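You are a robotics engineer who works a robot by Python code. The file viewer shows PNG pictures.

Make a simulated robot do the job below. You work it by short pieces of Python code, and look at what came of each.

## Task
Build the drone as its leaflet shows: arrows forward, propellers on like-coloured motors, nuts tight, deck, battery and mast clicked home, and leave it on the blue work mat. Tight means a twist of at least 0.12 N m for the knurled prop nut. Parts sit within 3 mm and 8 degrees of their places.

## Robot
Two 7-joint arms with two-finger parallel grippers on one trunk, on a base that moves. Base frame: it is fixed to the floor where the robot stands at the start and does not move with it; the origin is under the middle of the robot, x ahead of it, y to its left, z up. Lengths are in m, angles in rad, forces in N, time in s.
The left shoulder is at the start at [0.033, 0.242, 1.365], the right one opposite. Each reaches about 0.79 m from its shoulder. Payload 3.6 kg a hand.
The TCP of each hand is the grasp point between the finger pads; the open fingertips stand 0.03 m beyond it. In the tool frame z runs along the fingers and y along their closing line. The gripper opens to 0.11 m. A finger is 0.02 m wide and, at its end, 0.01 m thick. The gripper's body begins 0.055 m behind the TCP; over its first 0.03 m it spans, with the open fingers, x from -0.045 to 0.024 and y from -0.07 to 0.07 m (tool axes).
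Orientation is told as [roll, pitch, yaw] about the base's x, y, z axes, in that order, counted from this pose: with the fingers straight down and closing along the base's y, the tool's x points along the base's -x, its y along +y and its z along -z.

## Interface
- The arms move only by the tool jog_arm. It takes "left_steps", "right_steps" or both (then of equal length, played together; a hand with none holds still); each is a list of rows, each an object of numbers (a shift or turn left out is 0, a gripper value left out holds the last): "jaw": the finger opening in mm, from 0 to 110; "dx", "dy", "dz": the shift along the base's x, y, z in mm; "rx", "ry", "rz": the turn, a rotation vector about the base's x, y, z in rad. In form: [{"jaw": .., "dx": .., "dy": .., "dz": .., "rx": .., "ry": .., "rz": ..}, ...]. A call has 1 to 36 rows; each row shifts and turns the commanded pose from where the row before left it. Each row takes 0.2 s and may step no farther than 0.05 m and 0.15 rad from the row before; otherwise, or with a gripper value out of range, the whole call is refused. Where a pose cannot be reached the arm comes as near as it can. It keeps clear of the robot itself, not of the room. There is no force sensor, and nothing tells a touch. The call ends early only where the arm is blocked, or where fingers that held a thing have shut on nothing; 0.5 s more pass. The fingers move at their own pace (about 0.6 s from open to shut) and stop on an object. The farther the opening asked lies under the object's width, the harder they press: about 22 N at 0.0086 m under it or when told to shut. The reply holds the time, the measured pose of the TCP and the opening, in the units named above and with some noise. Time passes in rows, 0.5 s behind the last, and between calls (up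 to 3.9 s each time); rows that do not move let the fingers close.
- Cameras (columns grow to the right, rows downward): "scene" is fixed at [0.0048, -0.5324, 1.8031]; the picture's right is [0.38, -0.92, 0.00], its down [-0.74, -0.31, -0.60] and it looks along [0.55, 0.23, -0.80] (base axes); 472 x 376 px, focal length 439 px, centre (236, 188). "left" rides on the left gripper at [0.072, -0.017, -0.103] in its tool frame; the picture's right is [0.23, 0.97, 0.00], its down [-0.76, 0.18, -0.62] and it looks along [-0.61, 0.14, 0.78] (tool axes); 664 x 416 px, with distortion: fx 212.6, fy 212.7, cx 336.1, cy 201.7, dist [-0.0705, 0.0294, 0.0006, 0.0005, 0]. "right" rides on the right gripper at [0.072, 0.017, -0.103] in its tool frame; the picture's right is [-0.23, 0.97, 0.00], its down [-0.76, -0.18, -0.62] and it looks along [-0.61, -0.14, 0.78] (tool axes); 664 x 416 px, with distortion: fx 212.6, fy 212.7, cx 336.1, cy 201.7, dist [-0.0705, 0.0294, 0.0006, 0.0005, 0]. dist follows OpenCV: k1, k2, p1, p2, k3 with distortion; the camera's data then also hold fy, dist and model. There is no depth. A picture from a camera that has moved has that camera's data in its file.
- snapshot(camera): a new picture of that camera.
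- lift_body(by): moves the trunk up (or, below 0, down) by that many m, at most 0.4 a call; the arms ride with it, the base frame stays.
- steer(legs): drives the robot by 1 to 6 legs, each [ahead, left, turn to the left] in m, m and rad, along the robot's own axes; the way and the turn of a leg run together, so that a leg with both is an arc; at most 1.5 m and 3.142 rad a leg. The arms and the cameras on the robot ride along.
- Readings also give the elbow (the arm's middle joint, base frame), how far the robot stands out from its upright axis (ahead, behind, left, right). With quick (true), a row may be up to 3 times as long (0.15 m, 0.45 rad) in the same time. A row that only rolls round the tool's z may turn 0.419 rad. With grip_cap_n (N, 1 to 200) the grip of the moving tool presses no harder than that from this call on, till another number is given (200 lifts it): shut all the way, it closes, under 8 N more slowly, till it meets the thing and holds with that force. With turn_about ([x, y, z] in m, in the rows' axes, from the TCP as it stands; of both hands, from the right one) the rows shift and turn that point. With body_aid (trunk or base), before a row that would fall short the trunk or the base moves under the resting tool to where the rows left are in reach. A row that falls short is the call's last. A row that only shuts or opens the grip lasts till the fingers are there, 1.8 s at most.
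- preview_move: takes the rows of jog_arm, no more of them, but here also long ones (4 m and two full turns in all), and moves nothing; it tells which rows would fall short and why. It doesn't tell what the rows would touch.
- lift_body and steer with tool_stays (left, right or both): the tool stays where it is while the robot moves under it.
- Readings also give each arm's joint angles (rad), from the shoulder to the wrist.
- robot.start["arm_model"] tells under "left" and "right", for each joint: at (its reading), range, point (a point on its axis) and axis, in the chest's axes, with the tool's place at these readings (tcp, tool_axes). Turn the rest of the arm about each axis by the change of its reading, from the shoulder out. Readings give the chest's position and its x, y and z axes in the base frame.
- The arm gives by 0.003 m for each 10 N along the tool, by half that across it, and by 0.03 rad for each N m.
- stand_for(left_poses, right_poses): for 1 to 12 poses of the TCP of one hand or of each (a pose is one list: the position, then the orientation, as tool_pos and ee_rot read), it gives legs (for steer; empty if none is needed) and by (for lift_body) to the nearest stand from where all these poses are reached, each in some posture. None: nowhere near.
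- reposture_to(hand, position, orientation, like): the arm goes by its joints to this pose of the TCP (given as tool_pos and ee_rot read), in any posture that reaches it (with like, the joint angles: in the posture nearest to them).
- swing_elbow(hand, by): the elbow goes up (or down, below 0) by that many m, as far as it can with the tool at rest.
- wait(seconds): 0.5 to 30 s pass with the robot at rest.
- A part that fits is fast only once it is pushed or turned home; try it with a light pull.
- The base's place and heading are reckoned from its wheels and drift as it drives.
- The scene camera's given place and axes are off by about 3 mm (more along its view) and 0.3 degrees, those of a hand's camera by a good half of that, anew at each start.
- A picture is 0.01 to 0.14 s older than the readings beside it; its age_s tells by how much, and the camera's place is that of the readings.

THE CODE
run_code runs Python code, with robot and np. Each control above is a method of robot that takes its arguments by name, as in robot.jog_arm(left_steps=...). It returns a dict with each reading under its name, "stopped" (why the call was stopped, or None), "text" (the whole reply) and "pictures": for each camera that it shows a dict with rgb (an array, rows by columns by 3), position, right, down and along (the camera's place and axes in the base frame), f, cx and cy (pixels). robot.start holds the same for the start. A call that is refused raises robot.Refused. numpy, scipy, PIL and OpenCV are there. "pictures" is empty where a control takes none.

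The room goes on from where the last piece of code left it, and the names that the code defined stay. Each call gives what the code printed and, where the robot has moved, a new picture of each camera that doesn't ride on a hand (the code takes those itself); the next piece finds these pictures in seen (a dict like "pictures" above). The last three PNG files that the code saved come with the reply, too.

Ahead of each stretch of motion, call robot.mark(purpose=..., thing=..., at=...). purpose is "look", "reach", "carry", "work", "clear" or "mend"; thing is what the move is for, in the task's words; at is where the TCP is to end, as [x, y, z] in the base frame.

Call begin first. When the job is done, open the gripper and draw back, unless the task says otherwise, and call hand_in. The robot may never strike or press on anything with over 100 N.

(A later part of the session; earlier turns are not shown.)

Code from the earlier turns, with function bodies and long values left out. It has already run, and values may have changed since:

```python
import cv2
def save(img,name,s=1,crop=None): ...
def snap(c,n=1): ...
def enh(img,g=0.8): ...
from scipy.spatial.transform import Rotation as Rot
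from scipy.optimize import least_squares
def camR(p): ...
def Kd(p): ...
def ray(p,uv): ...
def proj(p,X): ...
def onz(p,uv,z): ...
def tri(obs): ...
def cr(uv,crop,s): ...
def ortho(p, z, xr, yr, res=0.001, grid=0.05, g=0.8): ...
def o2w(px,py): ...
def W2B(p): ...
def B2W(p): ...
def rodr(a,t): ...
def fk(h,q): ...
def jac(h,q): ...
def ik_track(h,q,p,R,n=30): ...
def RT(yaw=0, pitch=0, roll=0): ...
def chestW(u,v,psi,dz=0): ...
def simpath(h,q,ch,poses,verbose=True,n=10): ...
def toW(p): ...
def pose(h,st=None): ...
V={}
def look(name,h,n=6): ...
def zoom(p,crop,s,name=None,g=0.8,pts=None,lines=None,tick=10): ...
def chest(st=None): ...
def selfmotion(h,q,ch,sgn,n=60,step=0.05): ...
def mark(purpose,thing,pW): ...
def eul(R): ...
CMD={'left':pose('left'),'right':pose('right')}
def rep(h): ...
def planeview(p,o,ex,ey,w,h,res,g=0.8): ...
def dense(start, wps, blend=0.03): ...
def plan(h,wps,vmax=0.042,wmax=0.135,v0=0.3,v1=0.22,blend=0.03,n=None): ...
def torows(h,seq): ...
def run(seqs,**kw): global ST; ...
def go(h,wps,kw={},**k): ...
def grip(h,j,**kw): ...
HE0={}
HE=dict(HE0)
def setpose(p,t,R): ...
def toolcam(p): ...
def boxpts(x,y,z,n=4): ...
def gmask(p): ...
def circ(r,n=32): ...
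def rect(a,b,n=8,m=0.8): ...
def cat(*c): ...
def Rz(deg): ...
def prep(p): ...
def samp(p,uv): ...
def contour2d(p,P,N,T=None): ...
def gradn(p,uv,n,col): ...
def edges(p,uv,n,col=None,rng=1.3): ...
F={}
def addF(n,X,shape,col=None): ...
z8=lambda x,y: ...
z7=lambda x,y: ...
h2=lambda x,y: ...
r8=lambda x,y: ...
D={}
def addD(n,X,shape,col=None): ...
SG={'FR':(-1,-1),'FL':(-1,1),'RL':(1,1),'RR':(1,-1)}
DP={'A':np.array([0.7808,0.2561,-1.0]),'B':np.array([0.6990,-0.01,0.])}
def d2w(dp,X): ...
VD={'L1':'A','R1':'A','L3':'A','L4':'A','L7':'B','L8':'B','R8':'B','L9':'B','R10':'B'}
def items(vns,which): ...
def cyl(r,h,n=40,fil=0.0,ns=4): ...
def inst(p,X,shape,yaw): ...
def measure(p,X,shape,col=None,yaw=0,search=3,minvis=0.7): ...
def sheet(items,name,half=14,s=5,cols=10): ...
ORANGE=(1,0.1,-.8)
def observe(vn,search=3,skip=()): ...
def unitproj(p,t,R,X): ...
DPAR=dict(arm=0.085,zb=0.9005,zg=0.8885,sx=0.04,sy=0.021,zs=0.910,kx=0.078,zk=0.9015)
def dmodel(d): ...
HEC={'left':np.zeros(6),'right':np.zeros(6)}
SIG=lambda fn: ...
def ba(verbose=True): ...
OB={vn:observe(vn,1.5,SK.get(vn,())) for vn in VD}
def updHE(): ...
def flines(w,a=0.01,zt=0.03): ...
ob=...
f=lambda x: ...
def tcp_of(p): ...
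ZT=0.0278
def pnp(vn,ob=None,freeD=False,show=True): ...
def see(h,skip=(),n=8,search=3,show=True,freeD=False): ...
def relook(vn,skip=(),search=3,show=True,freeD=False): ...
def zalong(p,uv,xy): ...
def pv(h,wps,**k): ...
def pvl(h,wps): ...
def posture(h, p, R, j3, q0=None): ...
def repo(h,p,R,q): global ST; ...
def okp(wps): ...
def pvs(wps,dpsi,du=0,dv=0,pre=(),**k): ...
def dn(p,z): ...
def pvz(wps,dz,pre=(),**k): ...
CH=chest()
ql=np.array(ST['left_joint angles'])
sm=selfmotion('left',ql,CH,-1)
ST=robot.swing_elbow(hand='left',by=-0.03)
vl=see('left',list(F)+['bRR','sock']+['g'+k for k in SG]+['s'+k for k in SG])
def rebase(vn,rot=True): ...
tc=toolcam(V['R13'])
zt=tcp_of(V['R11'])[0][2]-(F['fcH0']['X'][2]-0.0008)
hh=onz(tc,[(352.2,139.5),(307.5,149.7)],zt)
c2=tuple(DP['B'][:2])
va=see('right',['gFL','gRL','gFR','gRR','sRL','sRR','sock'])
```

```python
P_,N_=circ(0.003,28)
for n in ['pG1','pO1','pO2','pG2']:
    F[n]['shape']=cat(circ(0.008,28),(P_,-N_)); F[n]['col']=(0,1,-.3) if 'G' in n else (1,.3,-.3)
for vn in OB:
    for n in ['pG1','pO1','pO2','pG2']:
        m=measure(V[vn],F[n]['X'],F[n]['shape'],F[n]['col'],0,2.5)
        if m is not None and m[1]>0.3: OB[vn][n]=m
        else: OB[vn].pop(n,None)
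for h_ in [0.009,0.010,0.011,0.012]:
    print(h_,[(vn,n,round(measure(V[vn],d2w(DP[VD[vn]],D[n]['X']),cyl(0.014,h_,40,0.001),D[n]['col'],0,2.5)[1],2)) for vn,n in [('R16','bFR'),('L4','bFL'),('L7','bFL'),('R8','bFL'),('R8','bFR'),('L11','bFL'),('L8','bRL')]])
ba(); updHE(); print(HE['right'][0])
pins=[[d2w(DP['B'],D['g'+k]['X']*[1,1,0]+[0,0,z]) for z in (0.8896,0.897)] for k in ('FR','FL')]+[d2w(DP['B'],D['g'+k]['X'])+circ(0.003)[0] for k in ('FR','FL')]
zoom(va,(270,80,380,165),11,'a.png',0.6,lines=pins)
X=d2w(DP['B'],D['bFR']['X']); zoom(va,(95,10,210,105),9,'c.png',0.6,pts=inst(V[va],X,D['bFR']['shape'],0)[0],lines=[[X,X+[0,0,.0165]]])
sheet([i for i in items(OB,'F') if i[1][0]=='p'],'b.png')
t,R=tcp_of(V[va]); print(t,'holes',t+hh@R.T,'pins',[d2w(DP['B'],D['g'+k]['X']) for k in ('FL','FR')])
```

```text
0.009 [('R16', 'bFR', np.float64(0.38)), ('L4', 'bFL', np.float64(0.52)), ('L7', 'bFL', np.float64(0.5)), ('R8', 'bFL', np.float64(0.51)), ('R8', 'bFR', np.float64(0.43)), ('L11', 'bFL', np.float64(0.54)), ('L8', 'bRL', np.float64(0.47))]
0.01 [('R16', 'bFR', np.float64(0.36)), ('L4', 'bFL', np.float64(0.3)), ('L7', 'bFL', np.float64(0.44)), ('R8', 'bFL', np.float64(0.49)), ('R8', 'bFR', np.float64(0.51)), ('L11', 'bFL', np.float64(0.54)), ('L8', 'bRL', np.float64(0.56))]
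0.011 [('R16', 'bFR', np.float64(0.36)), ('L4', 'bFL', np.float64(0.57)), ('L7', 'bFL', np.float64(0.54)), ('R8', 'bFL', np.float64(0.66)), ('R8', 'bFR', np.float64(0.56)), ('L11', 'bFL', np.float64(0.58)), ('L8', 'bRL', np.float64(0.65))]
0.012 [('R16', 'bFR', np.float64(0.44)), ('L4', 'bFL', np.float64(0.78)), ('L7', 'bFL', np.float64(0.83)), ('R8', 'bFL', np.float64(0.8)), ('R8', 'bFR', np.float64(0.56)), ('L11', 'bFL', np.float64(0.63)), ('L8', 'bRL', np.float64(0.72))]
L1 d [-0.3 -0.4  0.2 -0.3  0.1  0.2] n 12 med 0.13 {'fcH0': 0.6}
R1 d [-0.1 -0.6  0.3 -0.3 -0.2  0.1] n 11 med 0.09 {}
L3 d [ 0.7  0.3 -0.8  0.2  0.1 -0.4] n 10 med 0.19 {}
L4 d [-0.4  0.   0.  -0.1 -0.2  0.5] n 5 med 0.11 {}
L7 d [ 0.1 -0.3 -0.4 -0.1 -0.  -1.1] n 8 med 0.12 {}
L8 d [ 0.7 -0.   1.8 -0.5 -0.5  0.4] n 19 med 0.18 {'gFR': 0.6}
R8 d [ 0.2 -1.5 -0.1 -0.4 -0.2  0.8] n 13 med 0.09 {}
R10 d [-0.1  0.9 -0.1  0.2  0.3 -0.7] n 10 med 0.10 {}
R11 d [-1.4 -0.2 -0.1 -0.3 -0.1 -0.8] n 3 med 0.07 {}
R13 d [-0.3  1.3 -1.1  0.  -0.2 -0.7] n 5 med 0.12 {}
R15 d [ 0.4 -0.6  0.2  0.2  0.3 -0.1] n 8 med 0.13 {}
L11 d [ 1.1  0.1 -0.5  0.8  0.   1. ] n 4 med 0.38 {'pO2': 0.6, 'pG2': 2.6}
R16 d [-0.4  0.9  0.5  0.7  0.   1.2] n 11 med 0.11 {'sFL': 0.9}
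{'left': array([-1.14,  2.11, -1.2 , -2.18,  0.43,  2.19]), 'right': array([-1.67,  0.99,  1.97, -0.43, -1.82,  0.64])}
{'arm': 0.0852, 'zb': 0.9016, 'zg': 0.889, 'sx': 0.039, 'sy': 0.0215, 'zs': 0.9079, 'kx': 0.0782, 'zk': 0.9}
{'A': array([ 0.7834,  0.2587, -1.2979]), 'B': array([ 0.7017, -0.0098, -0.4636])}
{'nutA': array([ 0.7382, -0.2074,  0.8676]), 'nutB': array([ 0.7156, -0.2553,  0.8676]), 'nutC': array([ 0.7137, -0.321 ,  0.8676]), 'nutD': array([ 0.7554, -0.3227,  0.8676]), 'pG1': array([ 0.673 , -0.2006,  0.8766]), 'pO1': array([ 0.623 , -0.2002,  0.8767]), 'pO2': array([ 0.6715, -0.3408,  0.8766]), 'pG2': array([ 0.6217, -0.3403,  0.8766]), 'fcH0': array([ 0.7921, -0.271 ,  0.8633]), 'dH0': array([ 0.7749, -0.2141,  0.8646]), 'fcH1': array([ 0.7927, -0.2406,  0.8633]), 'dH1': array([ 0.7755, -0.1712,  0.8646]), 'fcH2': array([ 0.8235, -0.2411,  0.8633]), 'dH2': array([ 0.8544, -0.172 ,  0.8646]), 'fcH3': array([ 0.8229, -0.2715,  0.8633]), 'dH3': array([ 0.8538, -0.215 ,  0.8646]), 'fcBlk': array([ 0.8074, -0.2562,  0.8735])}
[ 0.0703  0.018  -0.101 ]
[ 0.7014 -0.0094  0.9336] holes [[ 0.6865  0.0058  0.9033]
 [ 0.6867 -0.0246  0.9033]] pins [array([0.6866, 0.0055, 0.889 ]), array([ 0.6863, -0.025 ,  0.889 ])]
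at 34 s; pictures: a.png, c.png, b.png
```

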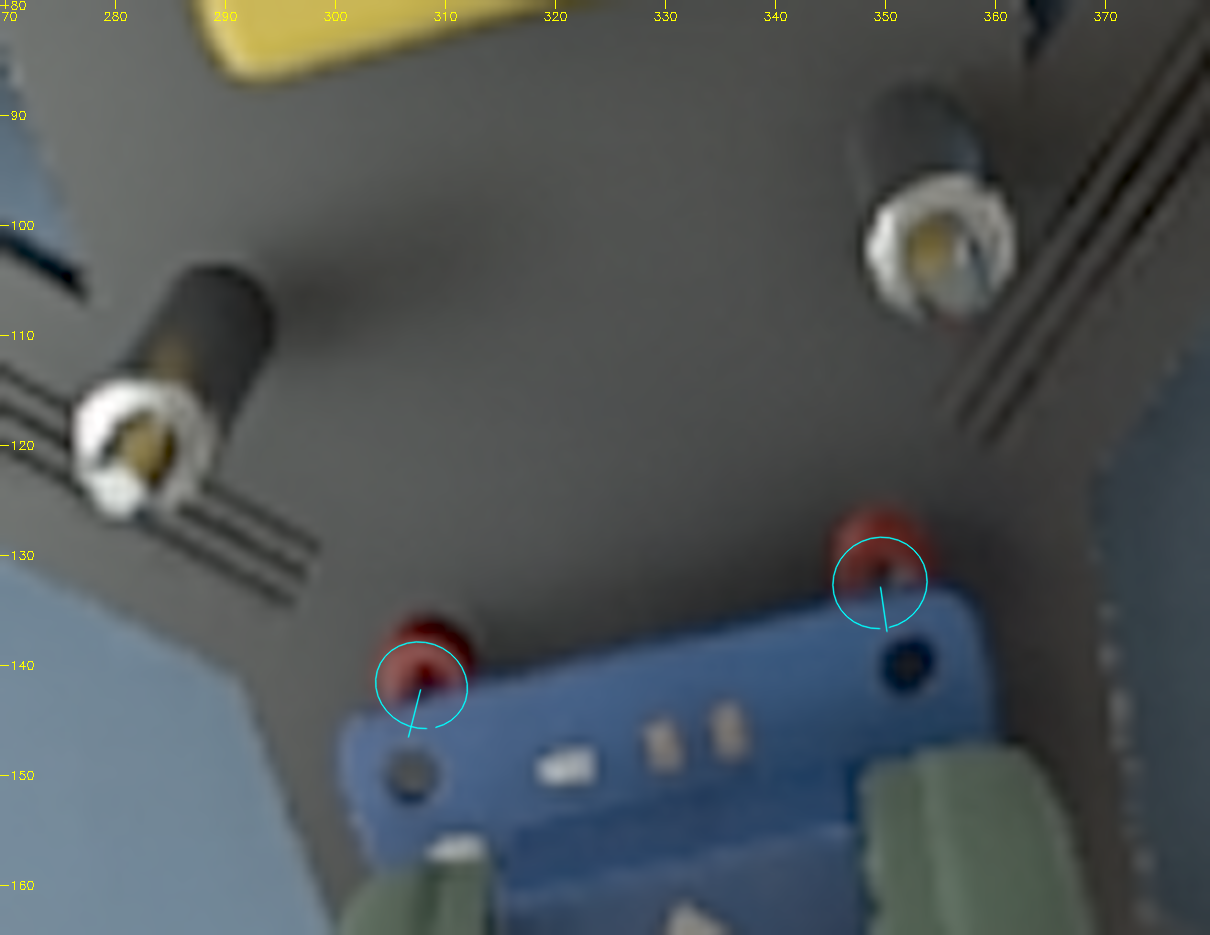

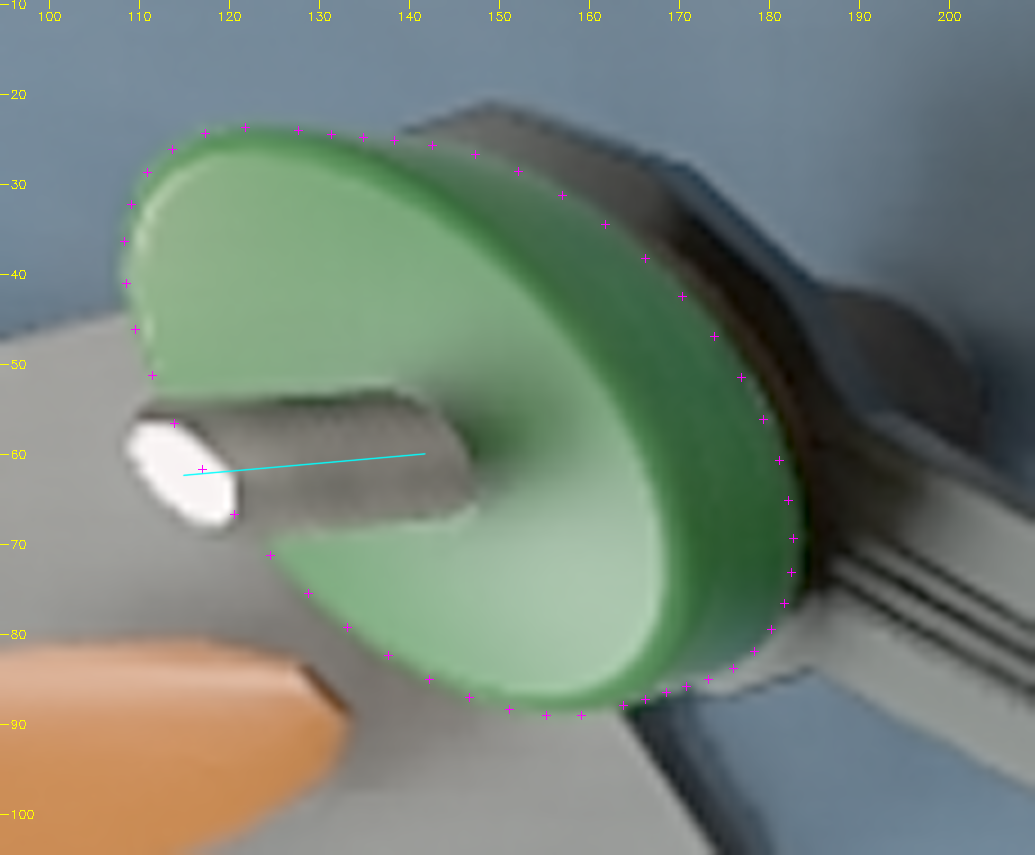

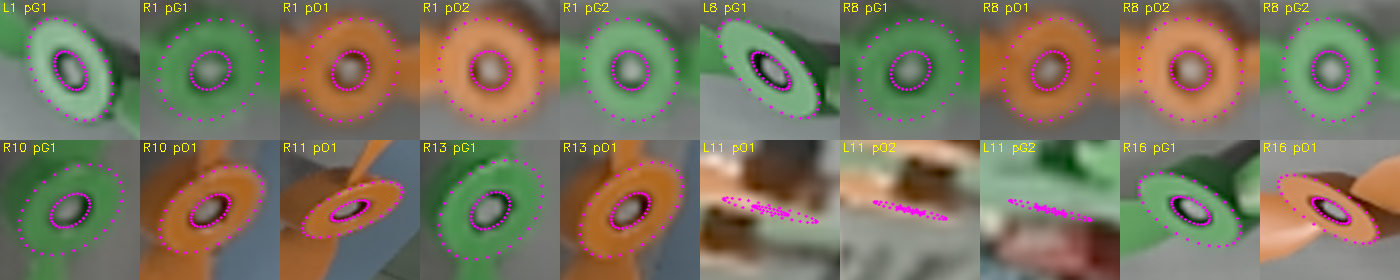

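```python
for n in ['pO1','pO2','pG2']: OB['L11'].pop(n,None)
for h_ in [0.012,0.0125,0.013]:
  for fil in [0.001,0.0015]:
    print(h_,fil,[float(round(measure(V[vn],d2w(DP[VD[vn]],D[n]['X']),cyl(0.014,h_,40,fil),D[n]['col'],0,2.)[1],2)) for vn,n in [('R16','bFR'),('L4','bFL'),('L7','bFL'),('R8','bFL'),('R8','bFR'),('L11','bFL'),('L8','bRL')]])
GREEN=(0,1,-.7)
for k,(a,b) in SG.items(): D['b'+k]['shape']=cyl(0.014,0.012,40,0.0012); D['b'+k]['col']=GREEN if a*b>0 else ORANGE; D['s'+k]['shape']=circ(0.0036,20); D['g'+k]['shape']=cyl(0.003,0.004,20,0,0)
for vn in OB:
    for n in list(OB[vn]):
        if n in D:
            m=measure(V[vn],d2w(DP[VD[vn]],D[n]['X']),D[n]['shape'],D[n]['col'],DP[VD[vn]][2],1.5)
            if m is not None: OB[vn][n]=m
FOB=ob
def fingerfit(e):
    t=HE0['right'][0]+e[:3]; R=Rot.from_rotvec(e[3:]).as_matrix()@HE0['right'][1]
    uv=np.array([o[3] for o in FOB]); mk=lambda x:np.array([[x[0]+o[2]*x[1],x[2]+o[1]*(o[0]/2+x[3]),x[4]] for o in FOB])
    return least_squares(lambda x:(unitproj(V['R8'],t,R,mk(x))-uv).ravel(),[0,.01,0,0,.03],x_scale=1e-3).x
x0=fingerfit(np.zeros(6)); PADC=HE0['right'][1].T@(np.array([x0[0],x0[2],x0[4]])-HE0['right'][0])  # pad tip middle in camera axes
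def ba(verbose=True,only=None):
    vs=[v for v in OB if len(OB[v])>=2]; fs=list(F); dk=list(DPAR); ds=sorted(set(VD[v] for v in vs))
    def unpack(x):
        he={'left':x[0:6]*1e-3,'right':x[6:12]*1e-3}; i=12
        dv=x[i:i+6*len(vs)].reshape(-1,6)*1e-3; i+=6*len(vs)
        fx={f:F[f]['X']+x[i+3*k:i+3*k+3]*1e-3 for k,f in enumerate(fs)}; i+=3*len(fs)
        dpar={k:DPAR[k]+x[i+j]*1e-3 for j,k in enumerate(dk)}; i+=len(dk)
        dp={k:DP[k]+x[i+3*j:i+3*j+3]*[1e-3,1e-3,0.1] for j,k in enumerate(ds)}
        cams={}
        for v,d in zip(vs,dv):
            p=V[v]; t,R=p['given']; e=he[p['hand']]; rv=p['Rt']@e[3:]+d[3:]; a=np.linalg.norm(rv)+1e-15
            cams[v]=(t+p['Rt']@e[:3]+d[:3],rodr(rv/a,a)@R)
        return he,dv,fx,dpar,dp,cams
    def res(x,show=False):
        he,dv,fx,dpar,dp,cams=unpack(x); dm=dmodel(dpar); r=[]
        dw={k:dict(zip(dm,d2w(dp[k],np.array(list(dm.values()))))) for k in ds}
        for v in vs:
            ns=list(OB[v]); X=np.array([fx[n] if n in fx else dw[VD[v]][n] for n in ns])
            e=unitproj(V[v],*cams[v],X)-np.array([OB[v][n][0] for n in ns])
            if show and (only is None or v in only): print(v,'d',(dv[vs.index(v)]*1e3).round(1),'n',len(ns),'med %.2f'%np.median(np.linalg.norm(e,axis=1)),{n:round(float(np.linalg.norm(a)),1) for n,a in zip(ns,e) if np.linalg.norm(a)>0.5})
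            e=e/np.array([SIG(n) for n in ns])[:,None]; r.append((e/(1+(e**2).sum(1,keepdims=True)/4)**0.4).ravel())
        r.append((dv/[.0011,.0011,.0009,.0008,.0008,.0009]).ravel())
        for h in he: r.append(he[h]/[.002,.002,.002,.003,.003,.003])
        e=he['right']; r.append((HE0['right'][0]+e[:3]+Rot.from_rotvec(e[3:]).as_matrix()@HE0['right'][1]@PADC)[:2]/0.0003)
        for grp in (['nutA','nutB','nutC','nutD'],['pG1','pO1','pO2','pG2'],['fcH%d'%i for i in range(4)],['dH%d'%i for i in range(4)]):
            z=np.array([fx[n][2] for n in grp]); r.append((z-z.mean())/0.0001)
        for g in ('fcH','dH'): r.append((fx[g+'0']+fx[g+'2']-fx[g+'1']-fx[g+'3'])/0.0001)
        r.append(x[12+6*len(vs):]/50)
        return np.concatenate(r)
    x0=np.zeros(12+6*len(vs)+3*len(fs)+len(dk)+3*len(ds)); x0[:6]=HEC['left']*1e3; x0[6:12]=HEC['right']*1e3
    for i,v in enumerate(vs):
        p=V[v]; t,R=p['given']; e=HEC[p['hand']]
        x0[12+6*i:18+6*i]=np.r_[p['position']-t-p['Rt']@e[:3],Rot.from_matrix(camR(p)@R.T).as_rotvec()-p['Rt']@e[3:]]*1e3
    s=least_squares(res,x0,max_nfev=12)
    he,dv,fx,dpar,dp,cams=unpack(s.x)
    if verbose: res(s.x,True)
    for f in fs: F[f]['X']=fx[f]
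    DPAR.update(dpar); DP.update(dp); HEC.update(he); updHE()
    for k,X in dmodel(DPAR).items(): D[k]['X']=X
    for v in vs: setpose(V[v],*cams[v])
    if verbose: print({h:(he[h]*1e3).round(2) for h in he}); print({k:round(float(v),4) for k,v in DPAR.items()}); print(DP); print({f:F[f]['X'].round(4).tolist() for f in F if not F[f].get('gone')})
ba()
tc=toolcam(V['R13']); zt=tcp_of(V['R11'])[0][2]-(F['fcH0']['X'][2]-0.0008)
hh=onz(tc,[(352.1,139.7),(307.2,150.0)],zt); t,R=tcp_of(V[va]); hw=t+hh@R.T; pw=np.array([d2w(DP['B'],D['g'+k]['X']) for k in ('FL','FR')])
print(t,'pins-holes mm',(pw-hw)*1e3)
```

```text
0.012 0.001 [0.51, 0.79, 0.83, 0.8, 0.56, 0.63, 0.72]
0.012 0.0015 [0.49, 0.76, 0.77, 0.78, 0.57, 0.62, 0.71]
0.0125 0.001 [0.5, 0.66, 0.74, 0.82, 0.54, 0.61, 0.73]
0.0125 0.0015 [0.51, 0.76, 0.77, 0.83, 0.56, 0.61, 0.73]
0.013 0.001 [0.45, 0.52, 0.59, 0.78, 0.52, 0.57, 0.71]
0.013 0.0015 [0.48, 0.61, 0.62, 0.82, 0.54, 0.57, 0.72]
L1 d [-0.4 -0.2 -0.2  0.   0.2  0.2] n 12 med 0.10 {'fcH0': 0.6}
R1 d [ 0.4 -0.2  0.3 -0.1 -0.2  0.2] n 11 med 0.10 {}
L3 d [ 0.6  0.4 -0.9  0.1  0.1 -0.3] n 10 med 0.23 {}
L4 d [-0.6 -0.1  0.1 -0.  -0.1  0.4] n 5 med 0.11 {}
L7 d [ 0.2 -0.  -0.4  0.2  0.1 -0.8] n 8 med 0.12 {'gRR': 0.5}
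L8 d [ 0.8  0.3  1.7 -0.3 -0.3  0.5] n 19 med 0.17 {'gFR': 0.7}
R8 d [ 0.8 -1.  -0.1 -0.2 -0.2  0.7] n 13 med 0.10 {}
R10 d [-0.1  0.4  0.   0.   0.1 -0.5] n 10 med 0.09 {}
R11 d [-1.4 -0.6 -0.  -0.2 -0.1 -0.7] n 3 med 0.11 {}
R13 d [-0.3  0.9 -1.1 -0.  -0.1 -0.4] n 5 med 0.09 {}
R15 d [ 0.2 -1.2  0.1  0.1  0.2 -0. ] n 8 med 0.14 {}
R16 d [-0.   1.3  0.5  0.5  0.   0.9] n 11 med 0.16 {'sFR': 0.6}
{'left': array([-1.74,  1.5 , -1.67, -1.  , -0.16,  1.19]), 'right': array([-2.13, -0.05,  1.66, -0.14, -2.01, -0.95])}
{'arm': 0.0851, 'zb': 0.9024, 'zg': 0.89, 'sx': 0.039, 'sy': 0.0215, 'zs': 0.9082, 'kx': 0.0781, 'zk': 0.9004}
{'A': array([ 0.7839,  0.2579, -1.2254]), 'B': array([ 0.7025, -0.0102, -0.375 ])}
{'nutA': [0.7392, -0.2077, 0.8683], 'nutB': [0.7167, -0.2556, 0.8683], 'nutC': [0.7149, -0.3212, 0.8683], 'nutD': [0.7566, -0.3227, 0.8683], 'pG1': [0.6741, -0.201, 0.8772], 'pO1': [0.6241, -0.2006, 0.8773], 'pO2': [0.6729, -0.341, 0.8772], 'pG2': [0.6231, -0.3406, 0.8772], 'dH0': [0.7759, -0.2143, 0.8653], 'dH1': [0.7764, -0.1714, 0.8653], 'dH2': [0.8552, -0.1722, 0.8653], 'dH3': [0.8546, -0.2151, 0.8653]}
[ 0.7018 -0.0091  0.9336] pins-holes mm [[  0.3328  -0.7098 -13.4428]
 [ -0.0151  -0.7922 -13.4326]]
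at 34 s; pictures: none, as the robot has not moved
```

```python
def nudge(h,steps,**kw):
    # steps: (du,dv,dz in mm[,dyaw deg[,jaw]])
    p,R=CMD[h]; seq=[]
    for s in steps:
        p=p+np.array(s[:3])*1e-3; R=Rz(s[3])@R if len(s)>3 else R; seq.append((p,R,s[4] if len(s)>4 else None))
    run({h:seq},**kw)
nudge('right',[(0.15,-0.75,-3),(0,0,-2.5),(0,0,-2.5)])
SKC=['gFL','gRL','gFR','gRR','sRL','sRR','sock']
va=see('right',SKC)
t,R=tcp_of(V[va]); print('pins-holes mm',(pw-t-hh@R.T)*1e3)
zoom(va,(270,80,380,200),9,'a.png',0.6)
```

```text
3 rows right t=34.9 stop None p [ 0.7011 -0.0097  0.9266] err mm [-1.2  0.8  0.6] rot err mrad [-0.  -6.   1.4] w 0.0212
   q [0.257, -0.112, -0.459, 1.672, 2.18, 2.461, 2.92] elbow [ 0.49  -0.198  1.049] chest z 1.344
R17 d [0.2 1.  0.3 1.1 0.5 1.4] sd [0.13 0.14 0.18] {'nutA': 0.1, 'nutB': 0.1, 'nutC': 0.2, 'nutD': 0.1, 'pG1': 0.1, 'pO1': 0.2, 'dH0': 0.0, 'dH1': 0.2, 'bFR': 0.1, 'sFR': 0.7, 'sFL': 0.5}
  tcp [ 0.7019 -0.0095  0.9254] vis-cmd [-0.5  1.1 -0.6] [ 1.3 -4.5  2.6] 
pins-holes mm [[ 0.2892 -0.3786 -5.2782]
 [-0.0267 -0.4609 -5.2394]]
at 35 s; pictures: scene, a.png
```

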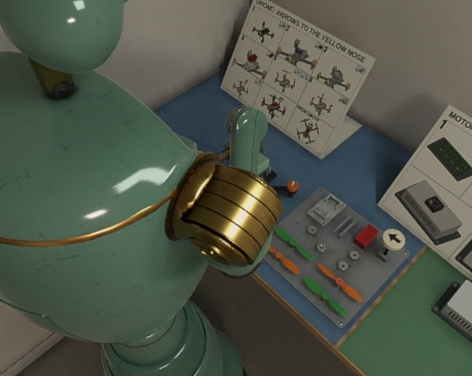

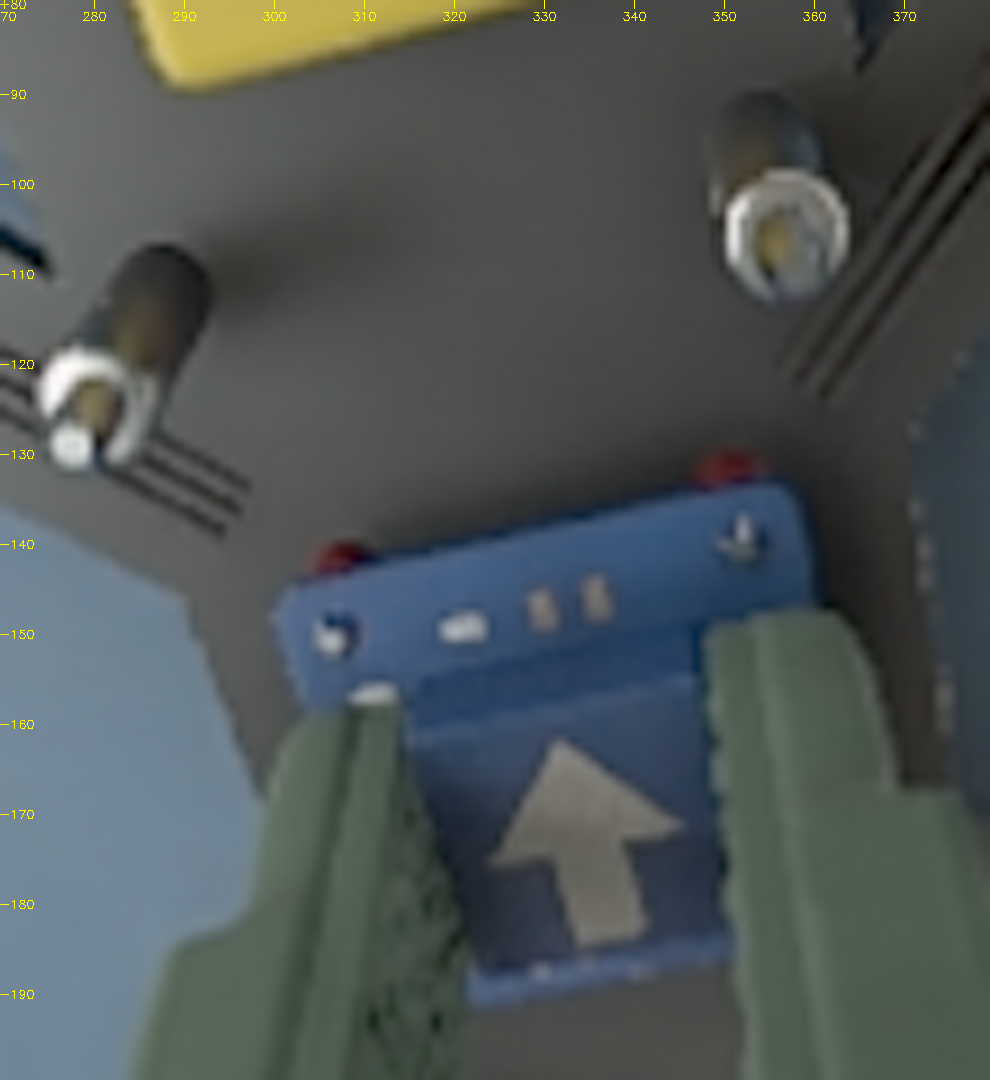

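```python
nudge('right',[(0,-0.2,-3),(0,0,-2),(0,0,-1.5)])
va=see('right',SKC)
t,R=tcp_of(V[va]); print('pins-holes mm',(pw-t-hh@R.T)*1e3)
zoom(va,(270,80,380,200),9,'a.png',0.6)
DK=np.mean([F['dH%d'%i]['X'] for i in range(4)],0); d_=F['dH2']['X']+F['dH3']['X']-F['dH0']['X']-F['dH1']['X']; DKy=np.degrees(np.arctan2(d_[1],d_[0])); print(DK,DKy)
zoom('L8',(125,125,205,210),10,'b.png'); zoom('L7',(60,170,175,275),9,'c.png')
```

```text
3 rows right t=35.8 stop None p [ 0.7029 -0.009   0.9221] err mm [0.5 1.8 2.6] rot err mrad [-0.  -4.   1.4] w 0.0212
   q [0.264, -0.096, -0.473, 1.658, 2.225, 2.429, 2.96] elbow [ 0.494 -0.2    1.052] chest z 1.3435
R18 d [-0.3 -0.7  0.2  1.4  0.8  1.5] sd [0.13 0.15 0.19] {'nutA': 0.0, 'nutB': 0.1, 'nutC': 0.2, 'nutD': 0.2, 'pG1': 0.1, 'pO1': 0.2, 'dH0': 0.1, 'dH1': 0.2, 'bFR': 0.3, 'sFR': 0.3, 'sFL': 0.9}
  tcp [ 0.702  -0.0092  0.921 ] vis-cmd [-0.3  1.5  1.5] [ 0.6 -3.   2.9] 
pins-holes mm [[ 0.1681 -0.6101 -0.9003]
 [-0.1565 -0.6924 -0.8812]]
[ 0.8155 -0.1932  0.8653] -0.5427697571437217
at 36 s; pictures: scene, a.png, b.png, c.png
```

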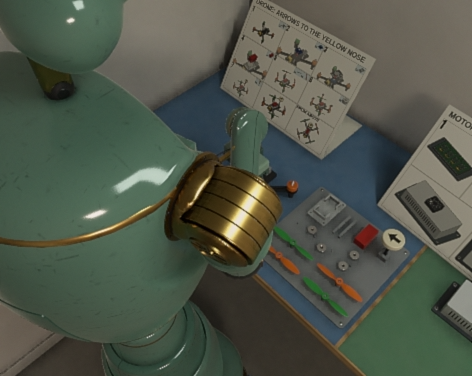

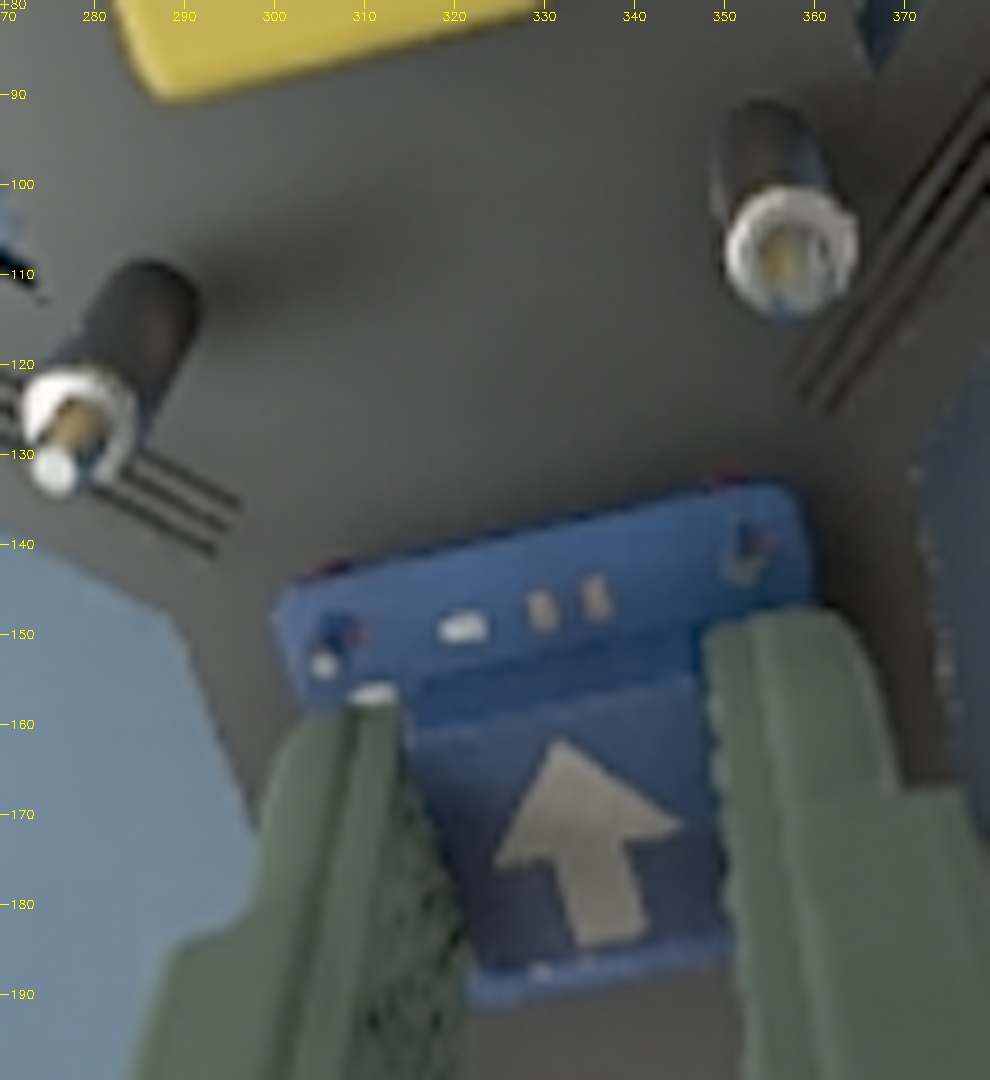

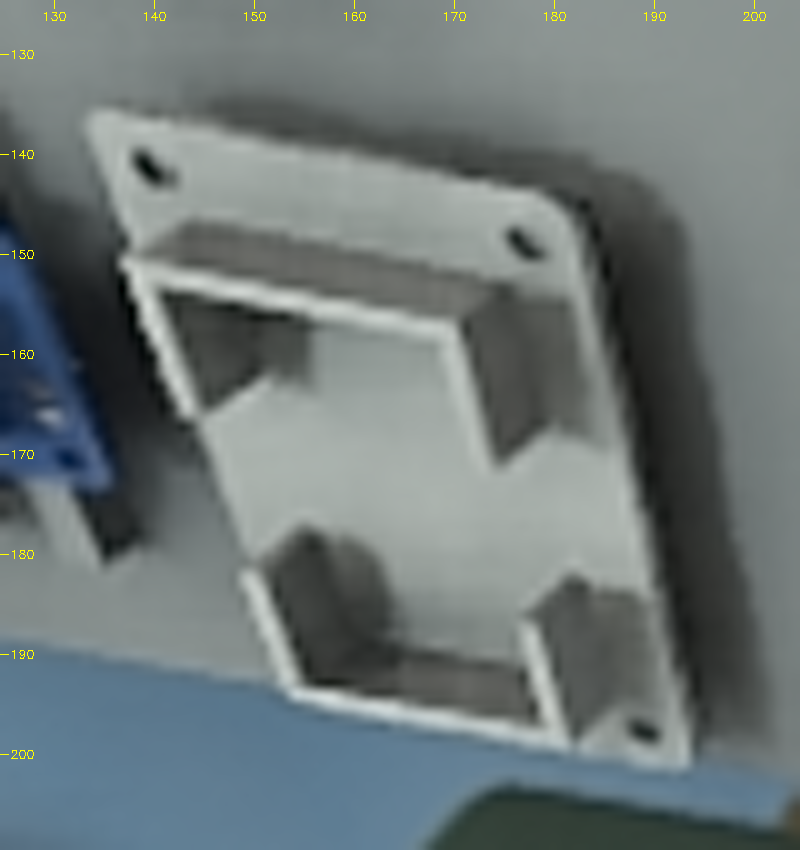

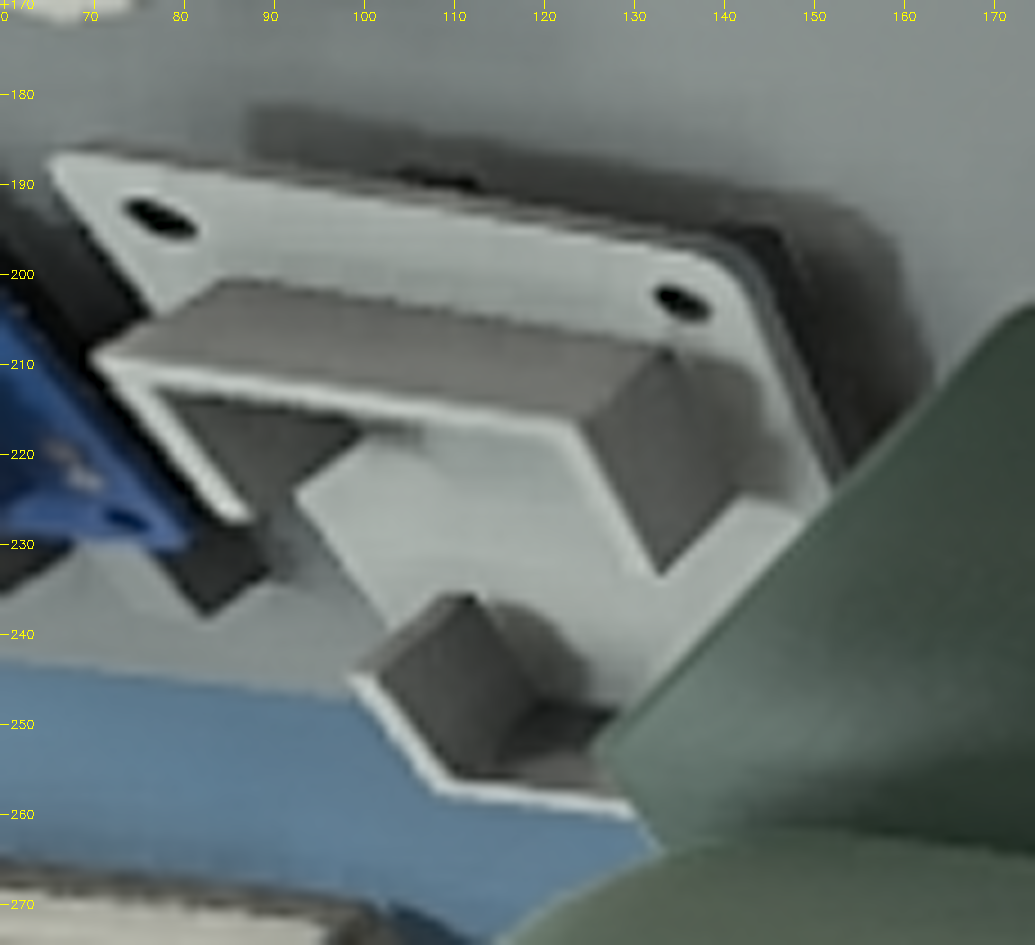

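```python
b1=onz(V['L7'],(133.6,208.4),DK[2]); b0=onz(V['L7'],(84.5,200.5),DK[2]); print('wall base',(b1-DK)@Rz(DKy),(b0-DK)@Rz(DKy),zalong(V['L7'],(123.6,216.4),b1),zalong(V['L7'],(69.5,208.7),b0))
zw=zalong(V['L7'],(123.6,216.4),b1)[0]
print('top',(onz(V['L7'],[(133,233.5),(121.8,219.3),(76.3,212.6)],zw)-DK)@Rz(DKy),(onz(V['L8'],[(181.7,199.7),(153.3,194.3)],zw)-DK)@Rz(DKy))
print('plate',(onz(V['L7'],[(100,191),(147,212)],DK[2])-DK)@Rz(DKy))
mark('clear','flight controller board',c2+(0.965,))
grip('right',31)
mark('reach','deck',DK+[0,0,ZT+0.001])
go('right',[(c2+(0.968,),RT(5)),((DK[0],DK[1],0.968),RT(90+DKy),80),((DK[0],DK[1],0.925),)],v0=0.25)
va=see('right',['dH1','dH2']+SKC)
save(enh(V[va]['rgb']),'a.png',2); sheet(items([va],'FD'),'b.png')
```

```text
wall base [-0.0324  0.0178  0.    ] [-0.0326 -0.0196  0.    ] (np.float64(0.8762), array([0.3, 0.3])) (np.float64(0.8768), array([0.3, 0.6]))
top [[-0.011   0.0178  0.0109]
 [-0.0286  0.0149  0.0109]
 [-0.0288 -0.0177  0.0109]] [[ 0.0345  0.0182  0.0109]
 [ 0.0338 -0.0196  0.0109]]
plate [[-0.0471 -0.0024  0.    ]
 [-0.0305  0.0284  0.    ]]
1 rows right t=36.3 stop None p [ 0.7031 -0.0088  0.9219] err mm [0.8 2.  2.4] rot err mrad [-0.  -4.   1.4] w 0.0312
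   q [0.265, -0.096, -0.473, 1.656, 2.225, 2.431, 2.958] elbow [ 0.494 -0.2    1.052] chest z 1.3434
16 rows right t=40.1 stop None p [ 0.8158 -0.1919  0.9251] err mm [0.2 1.3 0.1] rot err mrad [ 4.  -1.   2.8] w 0.08
   q [0.361, 0.234, -0.152, 1.573, 2.553, 2.344, 1.119] elbow [ 0.548 -0.299  1.064] chest z 1.3436
R19 d [-0.3 -0.1  0.6 -0.2 -0.6 -0. ] sd [0.17 0.16 0.2 ] {'nutA': 0.5, 'nutB': 0.2, 'pG1': 0.4, 'pO1': 0.2, 'dH0': 0.1, 'dH3': 0.4}
  tcp [ 0.8157 -0.1941  0.9248] vis-cmd [ 0.2 -0.8 -0.2] [ 2.6 -3.1  2.7]
at 40 s; pictures: scene, a.png, b.png
```

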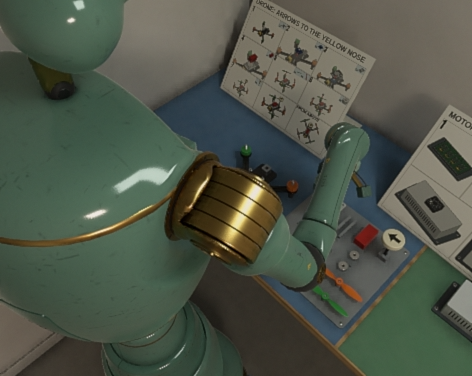

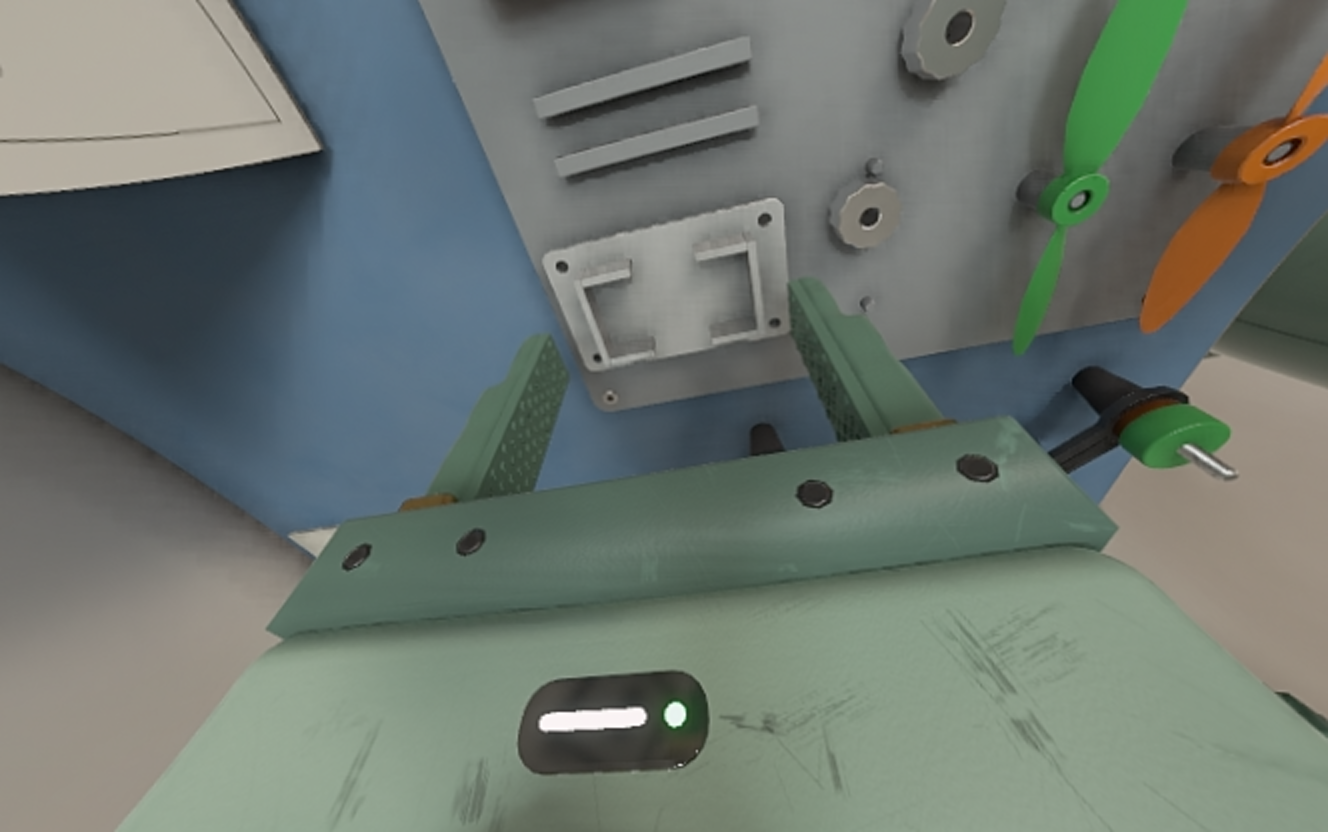

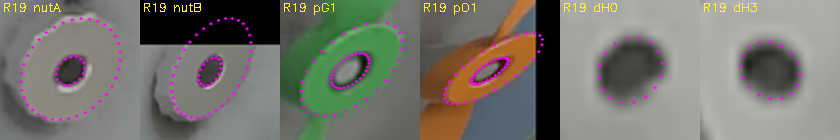

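```python
relook(va,SKC); OB['R1'].pop('dH3',None); OB['R8'].pop('dH3',None); OB.pop('R17'); OB.pop('R18')
ba(only=[va,'R16','R10'])
DK=np.mean([F['dH%d'%i]['X'] for i in range(4)],0); d_=F['dH2']['X']+F['dH3']['X']-F['dH0']['X']-F['dH1']['X']; DKy=np.degrees(np.arctan2(d_[1],d_[0])); print(DK,DKy)
def top(vn,c,z,hu,hv,res=0.0001,yaw=0,g=0.8,rects=(),circs=()):
    im=planeview(vn,np.array([c[0],c[1],z])+Rz(yaw)@[hu,hv,0],Rz(yaw)@[0,-1,0],Rz(yaw)@[-1,0,0],2*hv,2*hu,res,g)
    im=np.ascontiguousarray(im.astype(np.uint8)); px=lambda a,b:(int(round((hv-b)/res)),int(round((hu-a)/res)))
    for a,b in rects: cv2.rectangle(im,px(a,b),px(-a,-b),(0,255,255),1)
    for a,b,r in circs: cv2.circle(im,px(a,b),int(round(r/res)),(255,0,255),1)
    return im
hs=[(a*.039,b*.0215,.0024) for a,b in SG.values()]
save(np.hstack([top(va,DK,DK[2],.052,.034,yaw=DKy,circs=hs,rects=[(.0465,.029)]),top(va,DK,DK[2]+.012,.052,.034,yaw=DKy,rects=[(.0333,.0183),(.0303,.0153)])]),'a.png')
```

```text
R19 d [-0.2 -0.2  0.7 -0.2 -0.4 -0.1] sd [0.18 0.16 0.15] {'nutA': 0.6, 'nutB': 0.7, 'pG1': 0.3, 'pO1': 0.2, 'dH0': 0.3, 'dH1': 0.1, 'dH2': 0.1, 'dH3': 0.3}
  tcp [ 0.8158 -0.1941  0.9248] vis-cmd [ 0.3 -0.9 -0.2] [ 2.5 -2.9  2.6] 
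R10 d [-0.1  0.4  0.   0.1  0.1 -0.4] n 10 med 0.09 {}
R16 d [-0.1  1.3  0.4  0.5 -0.   1. ] n 11 med 0.19 {'sFR': 0.6}
R19 d [-0.3 -0.1  0.3 -0.2 -0.2 -0.2] n 8 med 0.13 {}
{'left': array([-1.7 ,  1.46, -1.59, -1.49, -0.15,  1.2 ]), 'right': array([-2.25, -0.06,  1.55, -0.41, -1.07, -0.79])}
{'arm': 0.0852, 'zb': 0.9024, 'zg': 0.8899, 'sx': 0.039, 'sy': 0.0215, 'zs': 0.9082, 'kx': 0.0781, 'zk': 0.9003}
{'A': array([ 0.7839,  0.258 , -1.2289]), 'B': array([ 0.7025, -0.0101, -0.3821])}
{'nutA': [0.7392, -0.2077, 0.8681], 'nutB': [0.7166, -0.2555, 0.868], 'nutC': [0.7148, -0.3212, 0.8681], 'nutD': [0.7566, -0.3228, 0.8681], 'pG1': [0.674, -0.201, 0.8771], 'pO1': [0.624, -0.2005, 0.8772], 'pO2': [0.6728, -0.341, 0.8772], 'pG2': [0.6229, -0.3406, 0.8772], 'dH0': [0.7759, -0.2143, 0.8651], 'dH1': [0.7763, -0.1713, 0.8651], 'dH2': [0.8548, -0.1721, 0.8651], 'dH3': [0.8543, -0.2151, 0.8651]}
[ 0.8153 -0.1932  0.8651] -0.582083566940613
at 40 s; pictures: a.png
```

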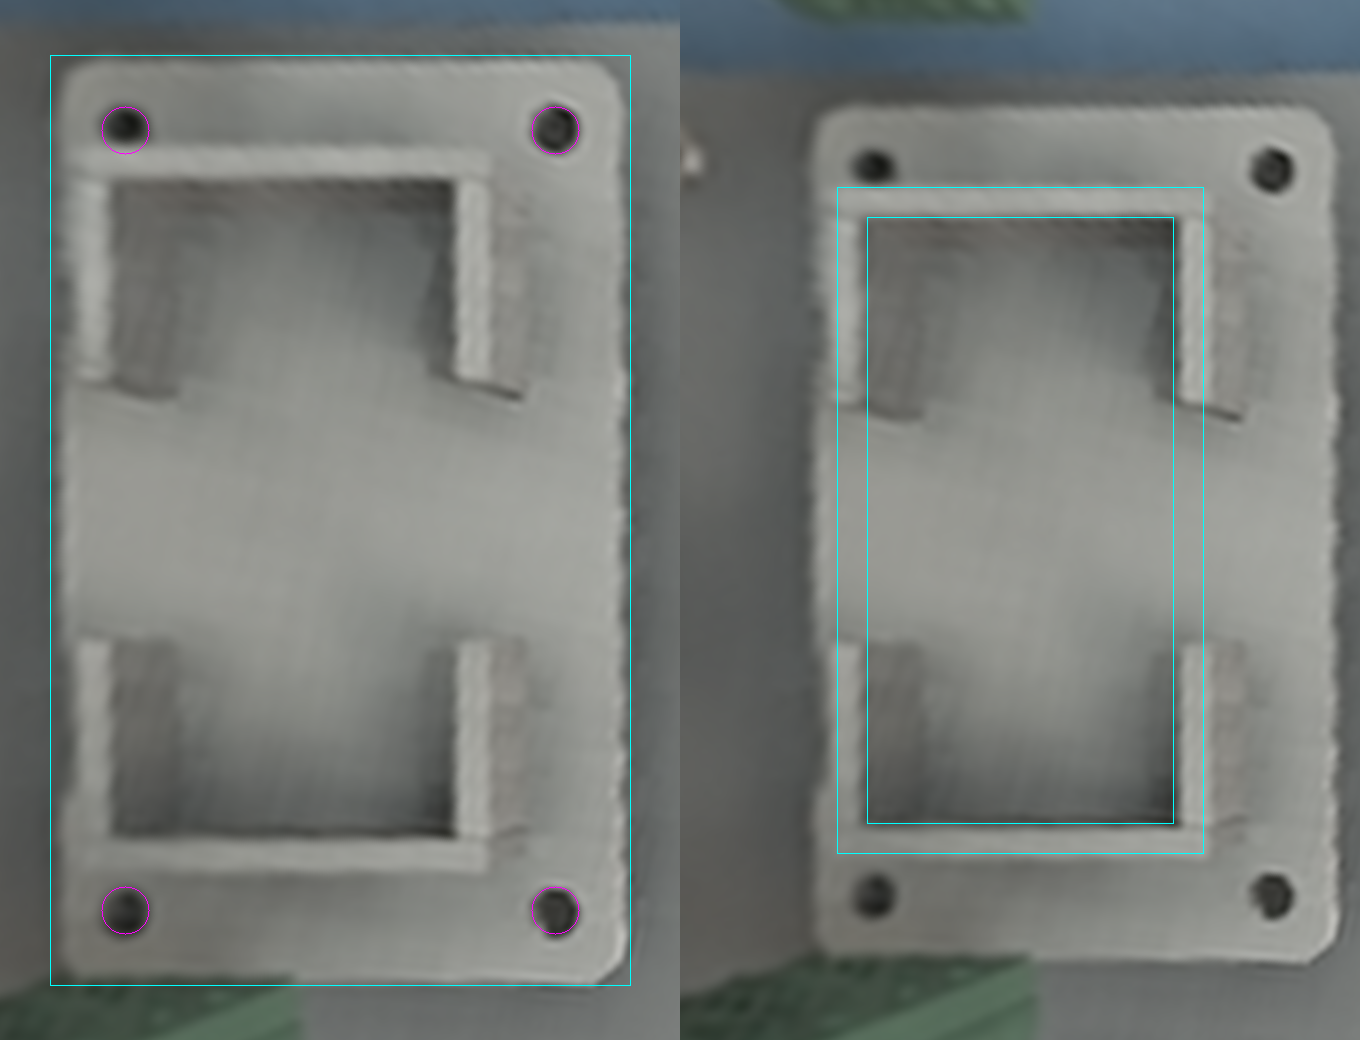

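```python
rebase(va,rot=False)
G=DK+[0,0,ZT+0.0008]
go('right',[(G,RT(90+DKy-0.15),76)],vmax=0.018)
grip('right',57)
vg=see('right',SKC+['dH0','dH1','dH2','dH3'])
ZH=tcp_of(V[vg])[0][2]-DK[2]; print('deck top below TCP',ZH)
def deck_in_hand(vn,ZH):
    tc=toolcam(V[vn]); prep(V[vn]); tc['spl']=V[vn]['spl']; tc['mask']=V[vn]['mask']*0; o=[]
    for a,b in [(1,1),(1,-1)]:
        m=measure(tc,np.array([a*.0215,b*.039,ZH]),circ(.0022,16),None,0,2); o.append(onz(tc,m[0],ZH))
    return np.array(o)
print(deck_in_hand(vg,ZH)*1e3)
for i in range(4): F['dH%d'%i]['gone']=True
assert 0.062<ST['right_width']<0.069
c2=tuple(DP['B'][:2]); mark('carry','deck',c2+(0.9395,))
go('right',[((G[0],G[1],0.968),),(c2+(0.968,),RT(90+DP['B'][2])),(c2+(0.953,),)],v0=0.25,blend=0.022)
for k in SG: D['g'+k]['gone']=True
va=see('right',['sFR','sFL','sRR','sRL'])
print(deck_in_hand(va,ZH)*1e3)
save(enh(V[va]['rgb']),'a.png',2); sheet(items([va],'FD'),'b.png'); zoom(vg,(240,110,430,240),7,'c.png')
```

```text
5 rows right t=41.2 stop None p [ 0.8133 -0.1908  0.8957] err mm [-2.   2.4  2. ] rot err mrad [ 3.  -1.   2.1] w 0.0759
   q [0.333, 0.133, -0.052, 1.497, 2.499, 2.227, 1.089] elbow [ 0.539 -0.279  1.054] chest z 1.3435
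1 rows right t=41.8 stop None p [ 0.8137 -0.1908  0.8958] err mm [-1.7  2.4  2.1] rot err mrad [4.  2.  1.1] w 0.0661
   q [0.335, 0.134, -0.052, 1.496, 2.498, 2.229, 1.089] elbow [ 0.536 -0.272  1.054] chest z 1.3434
R20 d [ 0.3  0.2 -0.3 -0.  -0.  -0.1] sd [0.23 0.2  0.29] {'nutA': 0.0, 'pG1': 0.0}
  tcp [ 0.8145 -0.1935  0.8951] vis-cmd [-0.8 -0.3  1.4] [1.5 0.8 2. ] 
deck top below TCP 0.030041694161164312
[[ 20.9314  39.031   30.0417]
 [ 21.1597 -39.4293  30.0417]]
10 rows right t=44.4 stop None p [ 0.702  -0.0083  0.9538] err mm [-0.5  1.9  0.8] rot err mrad [-0. -3.  1.] w 0.0662
   q [0.34, -0.021, -0.562, 1.731, 2.199, 2.637, 1.349] elbow [ 0.52  -0.214  1.053] chest z 1.344
R21 d [-0.8 -0.9 -0.4 -0.3  0.1  0.2] sd [0.29 0.19 0.37] {'bRR': 0.1, 'sock': 0.3}
  tcp [ 0.7024 -0.0085  0.9523] vis-cmd [-0.1  1.6 -0.7] [ 2.  -1.6  2. ] 
[[ 21.1694  38.9553  30.0417]
 [ 21.1935 -39.4152  30.0417]]
at 44 s; pictures: scene, a.png, b.png, c.png
```

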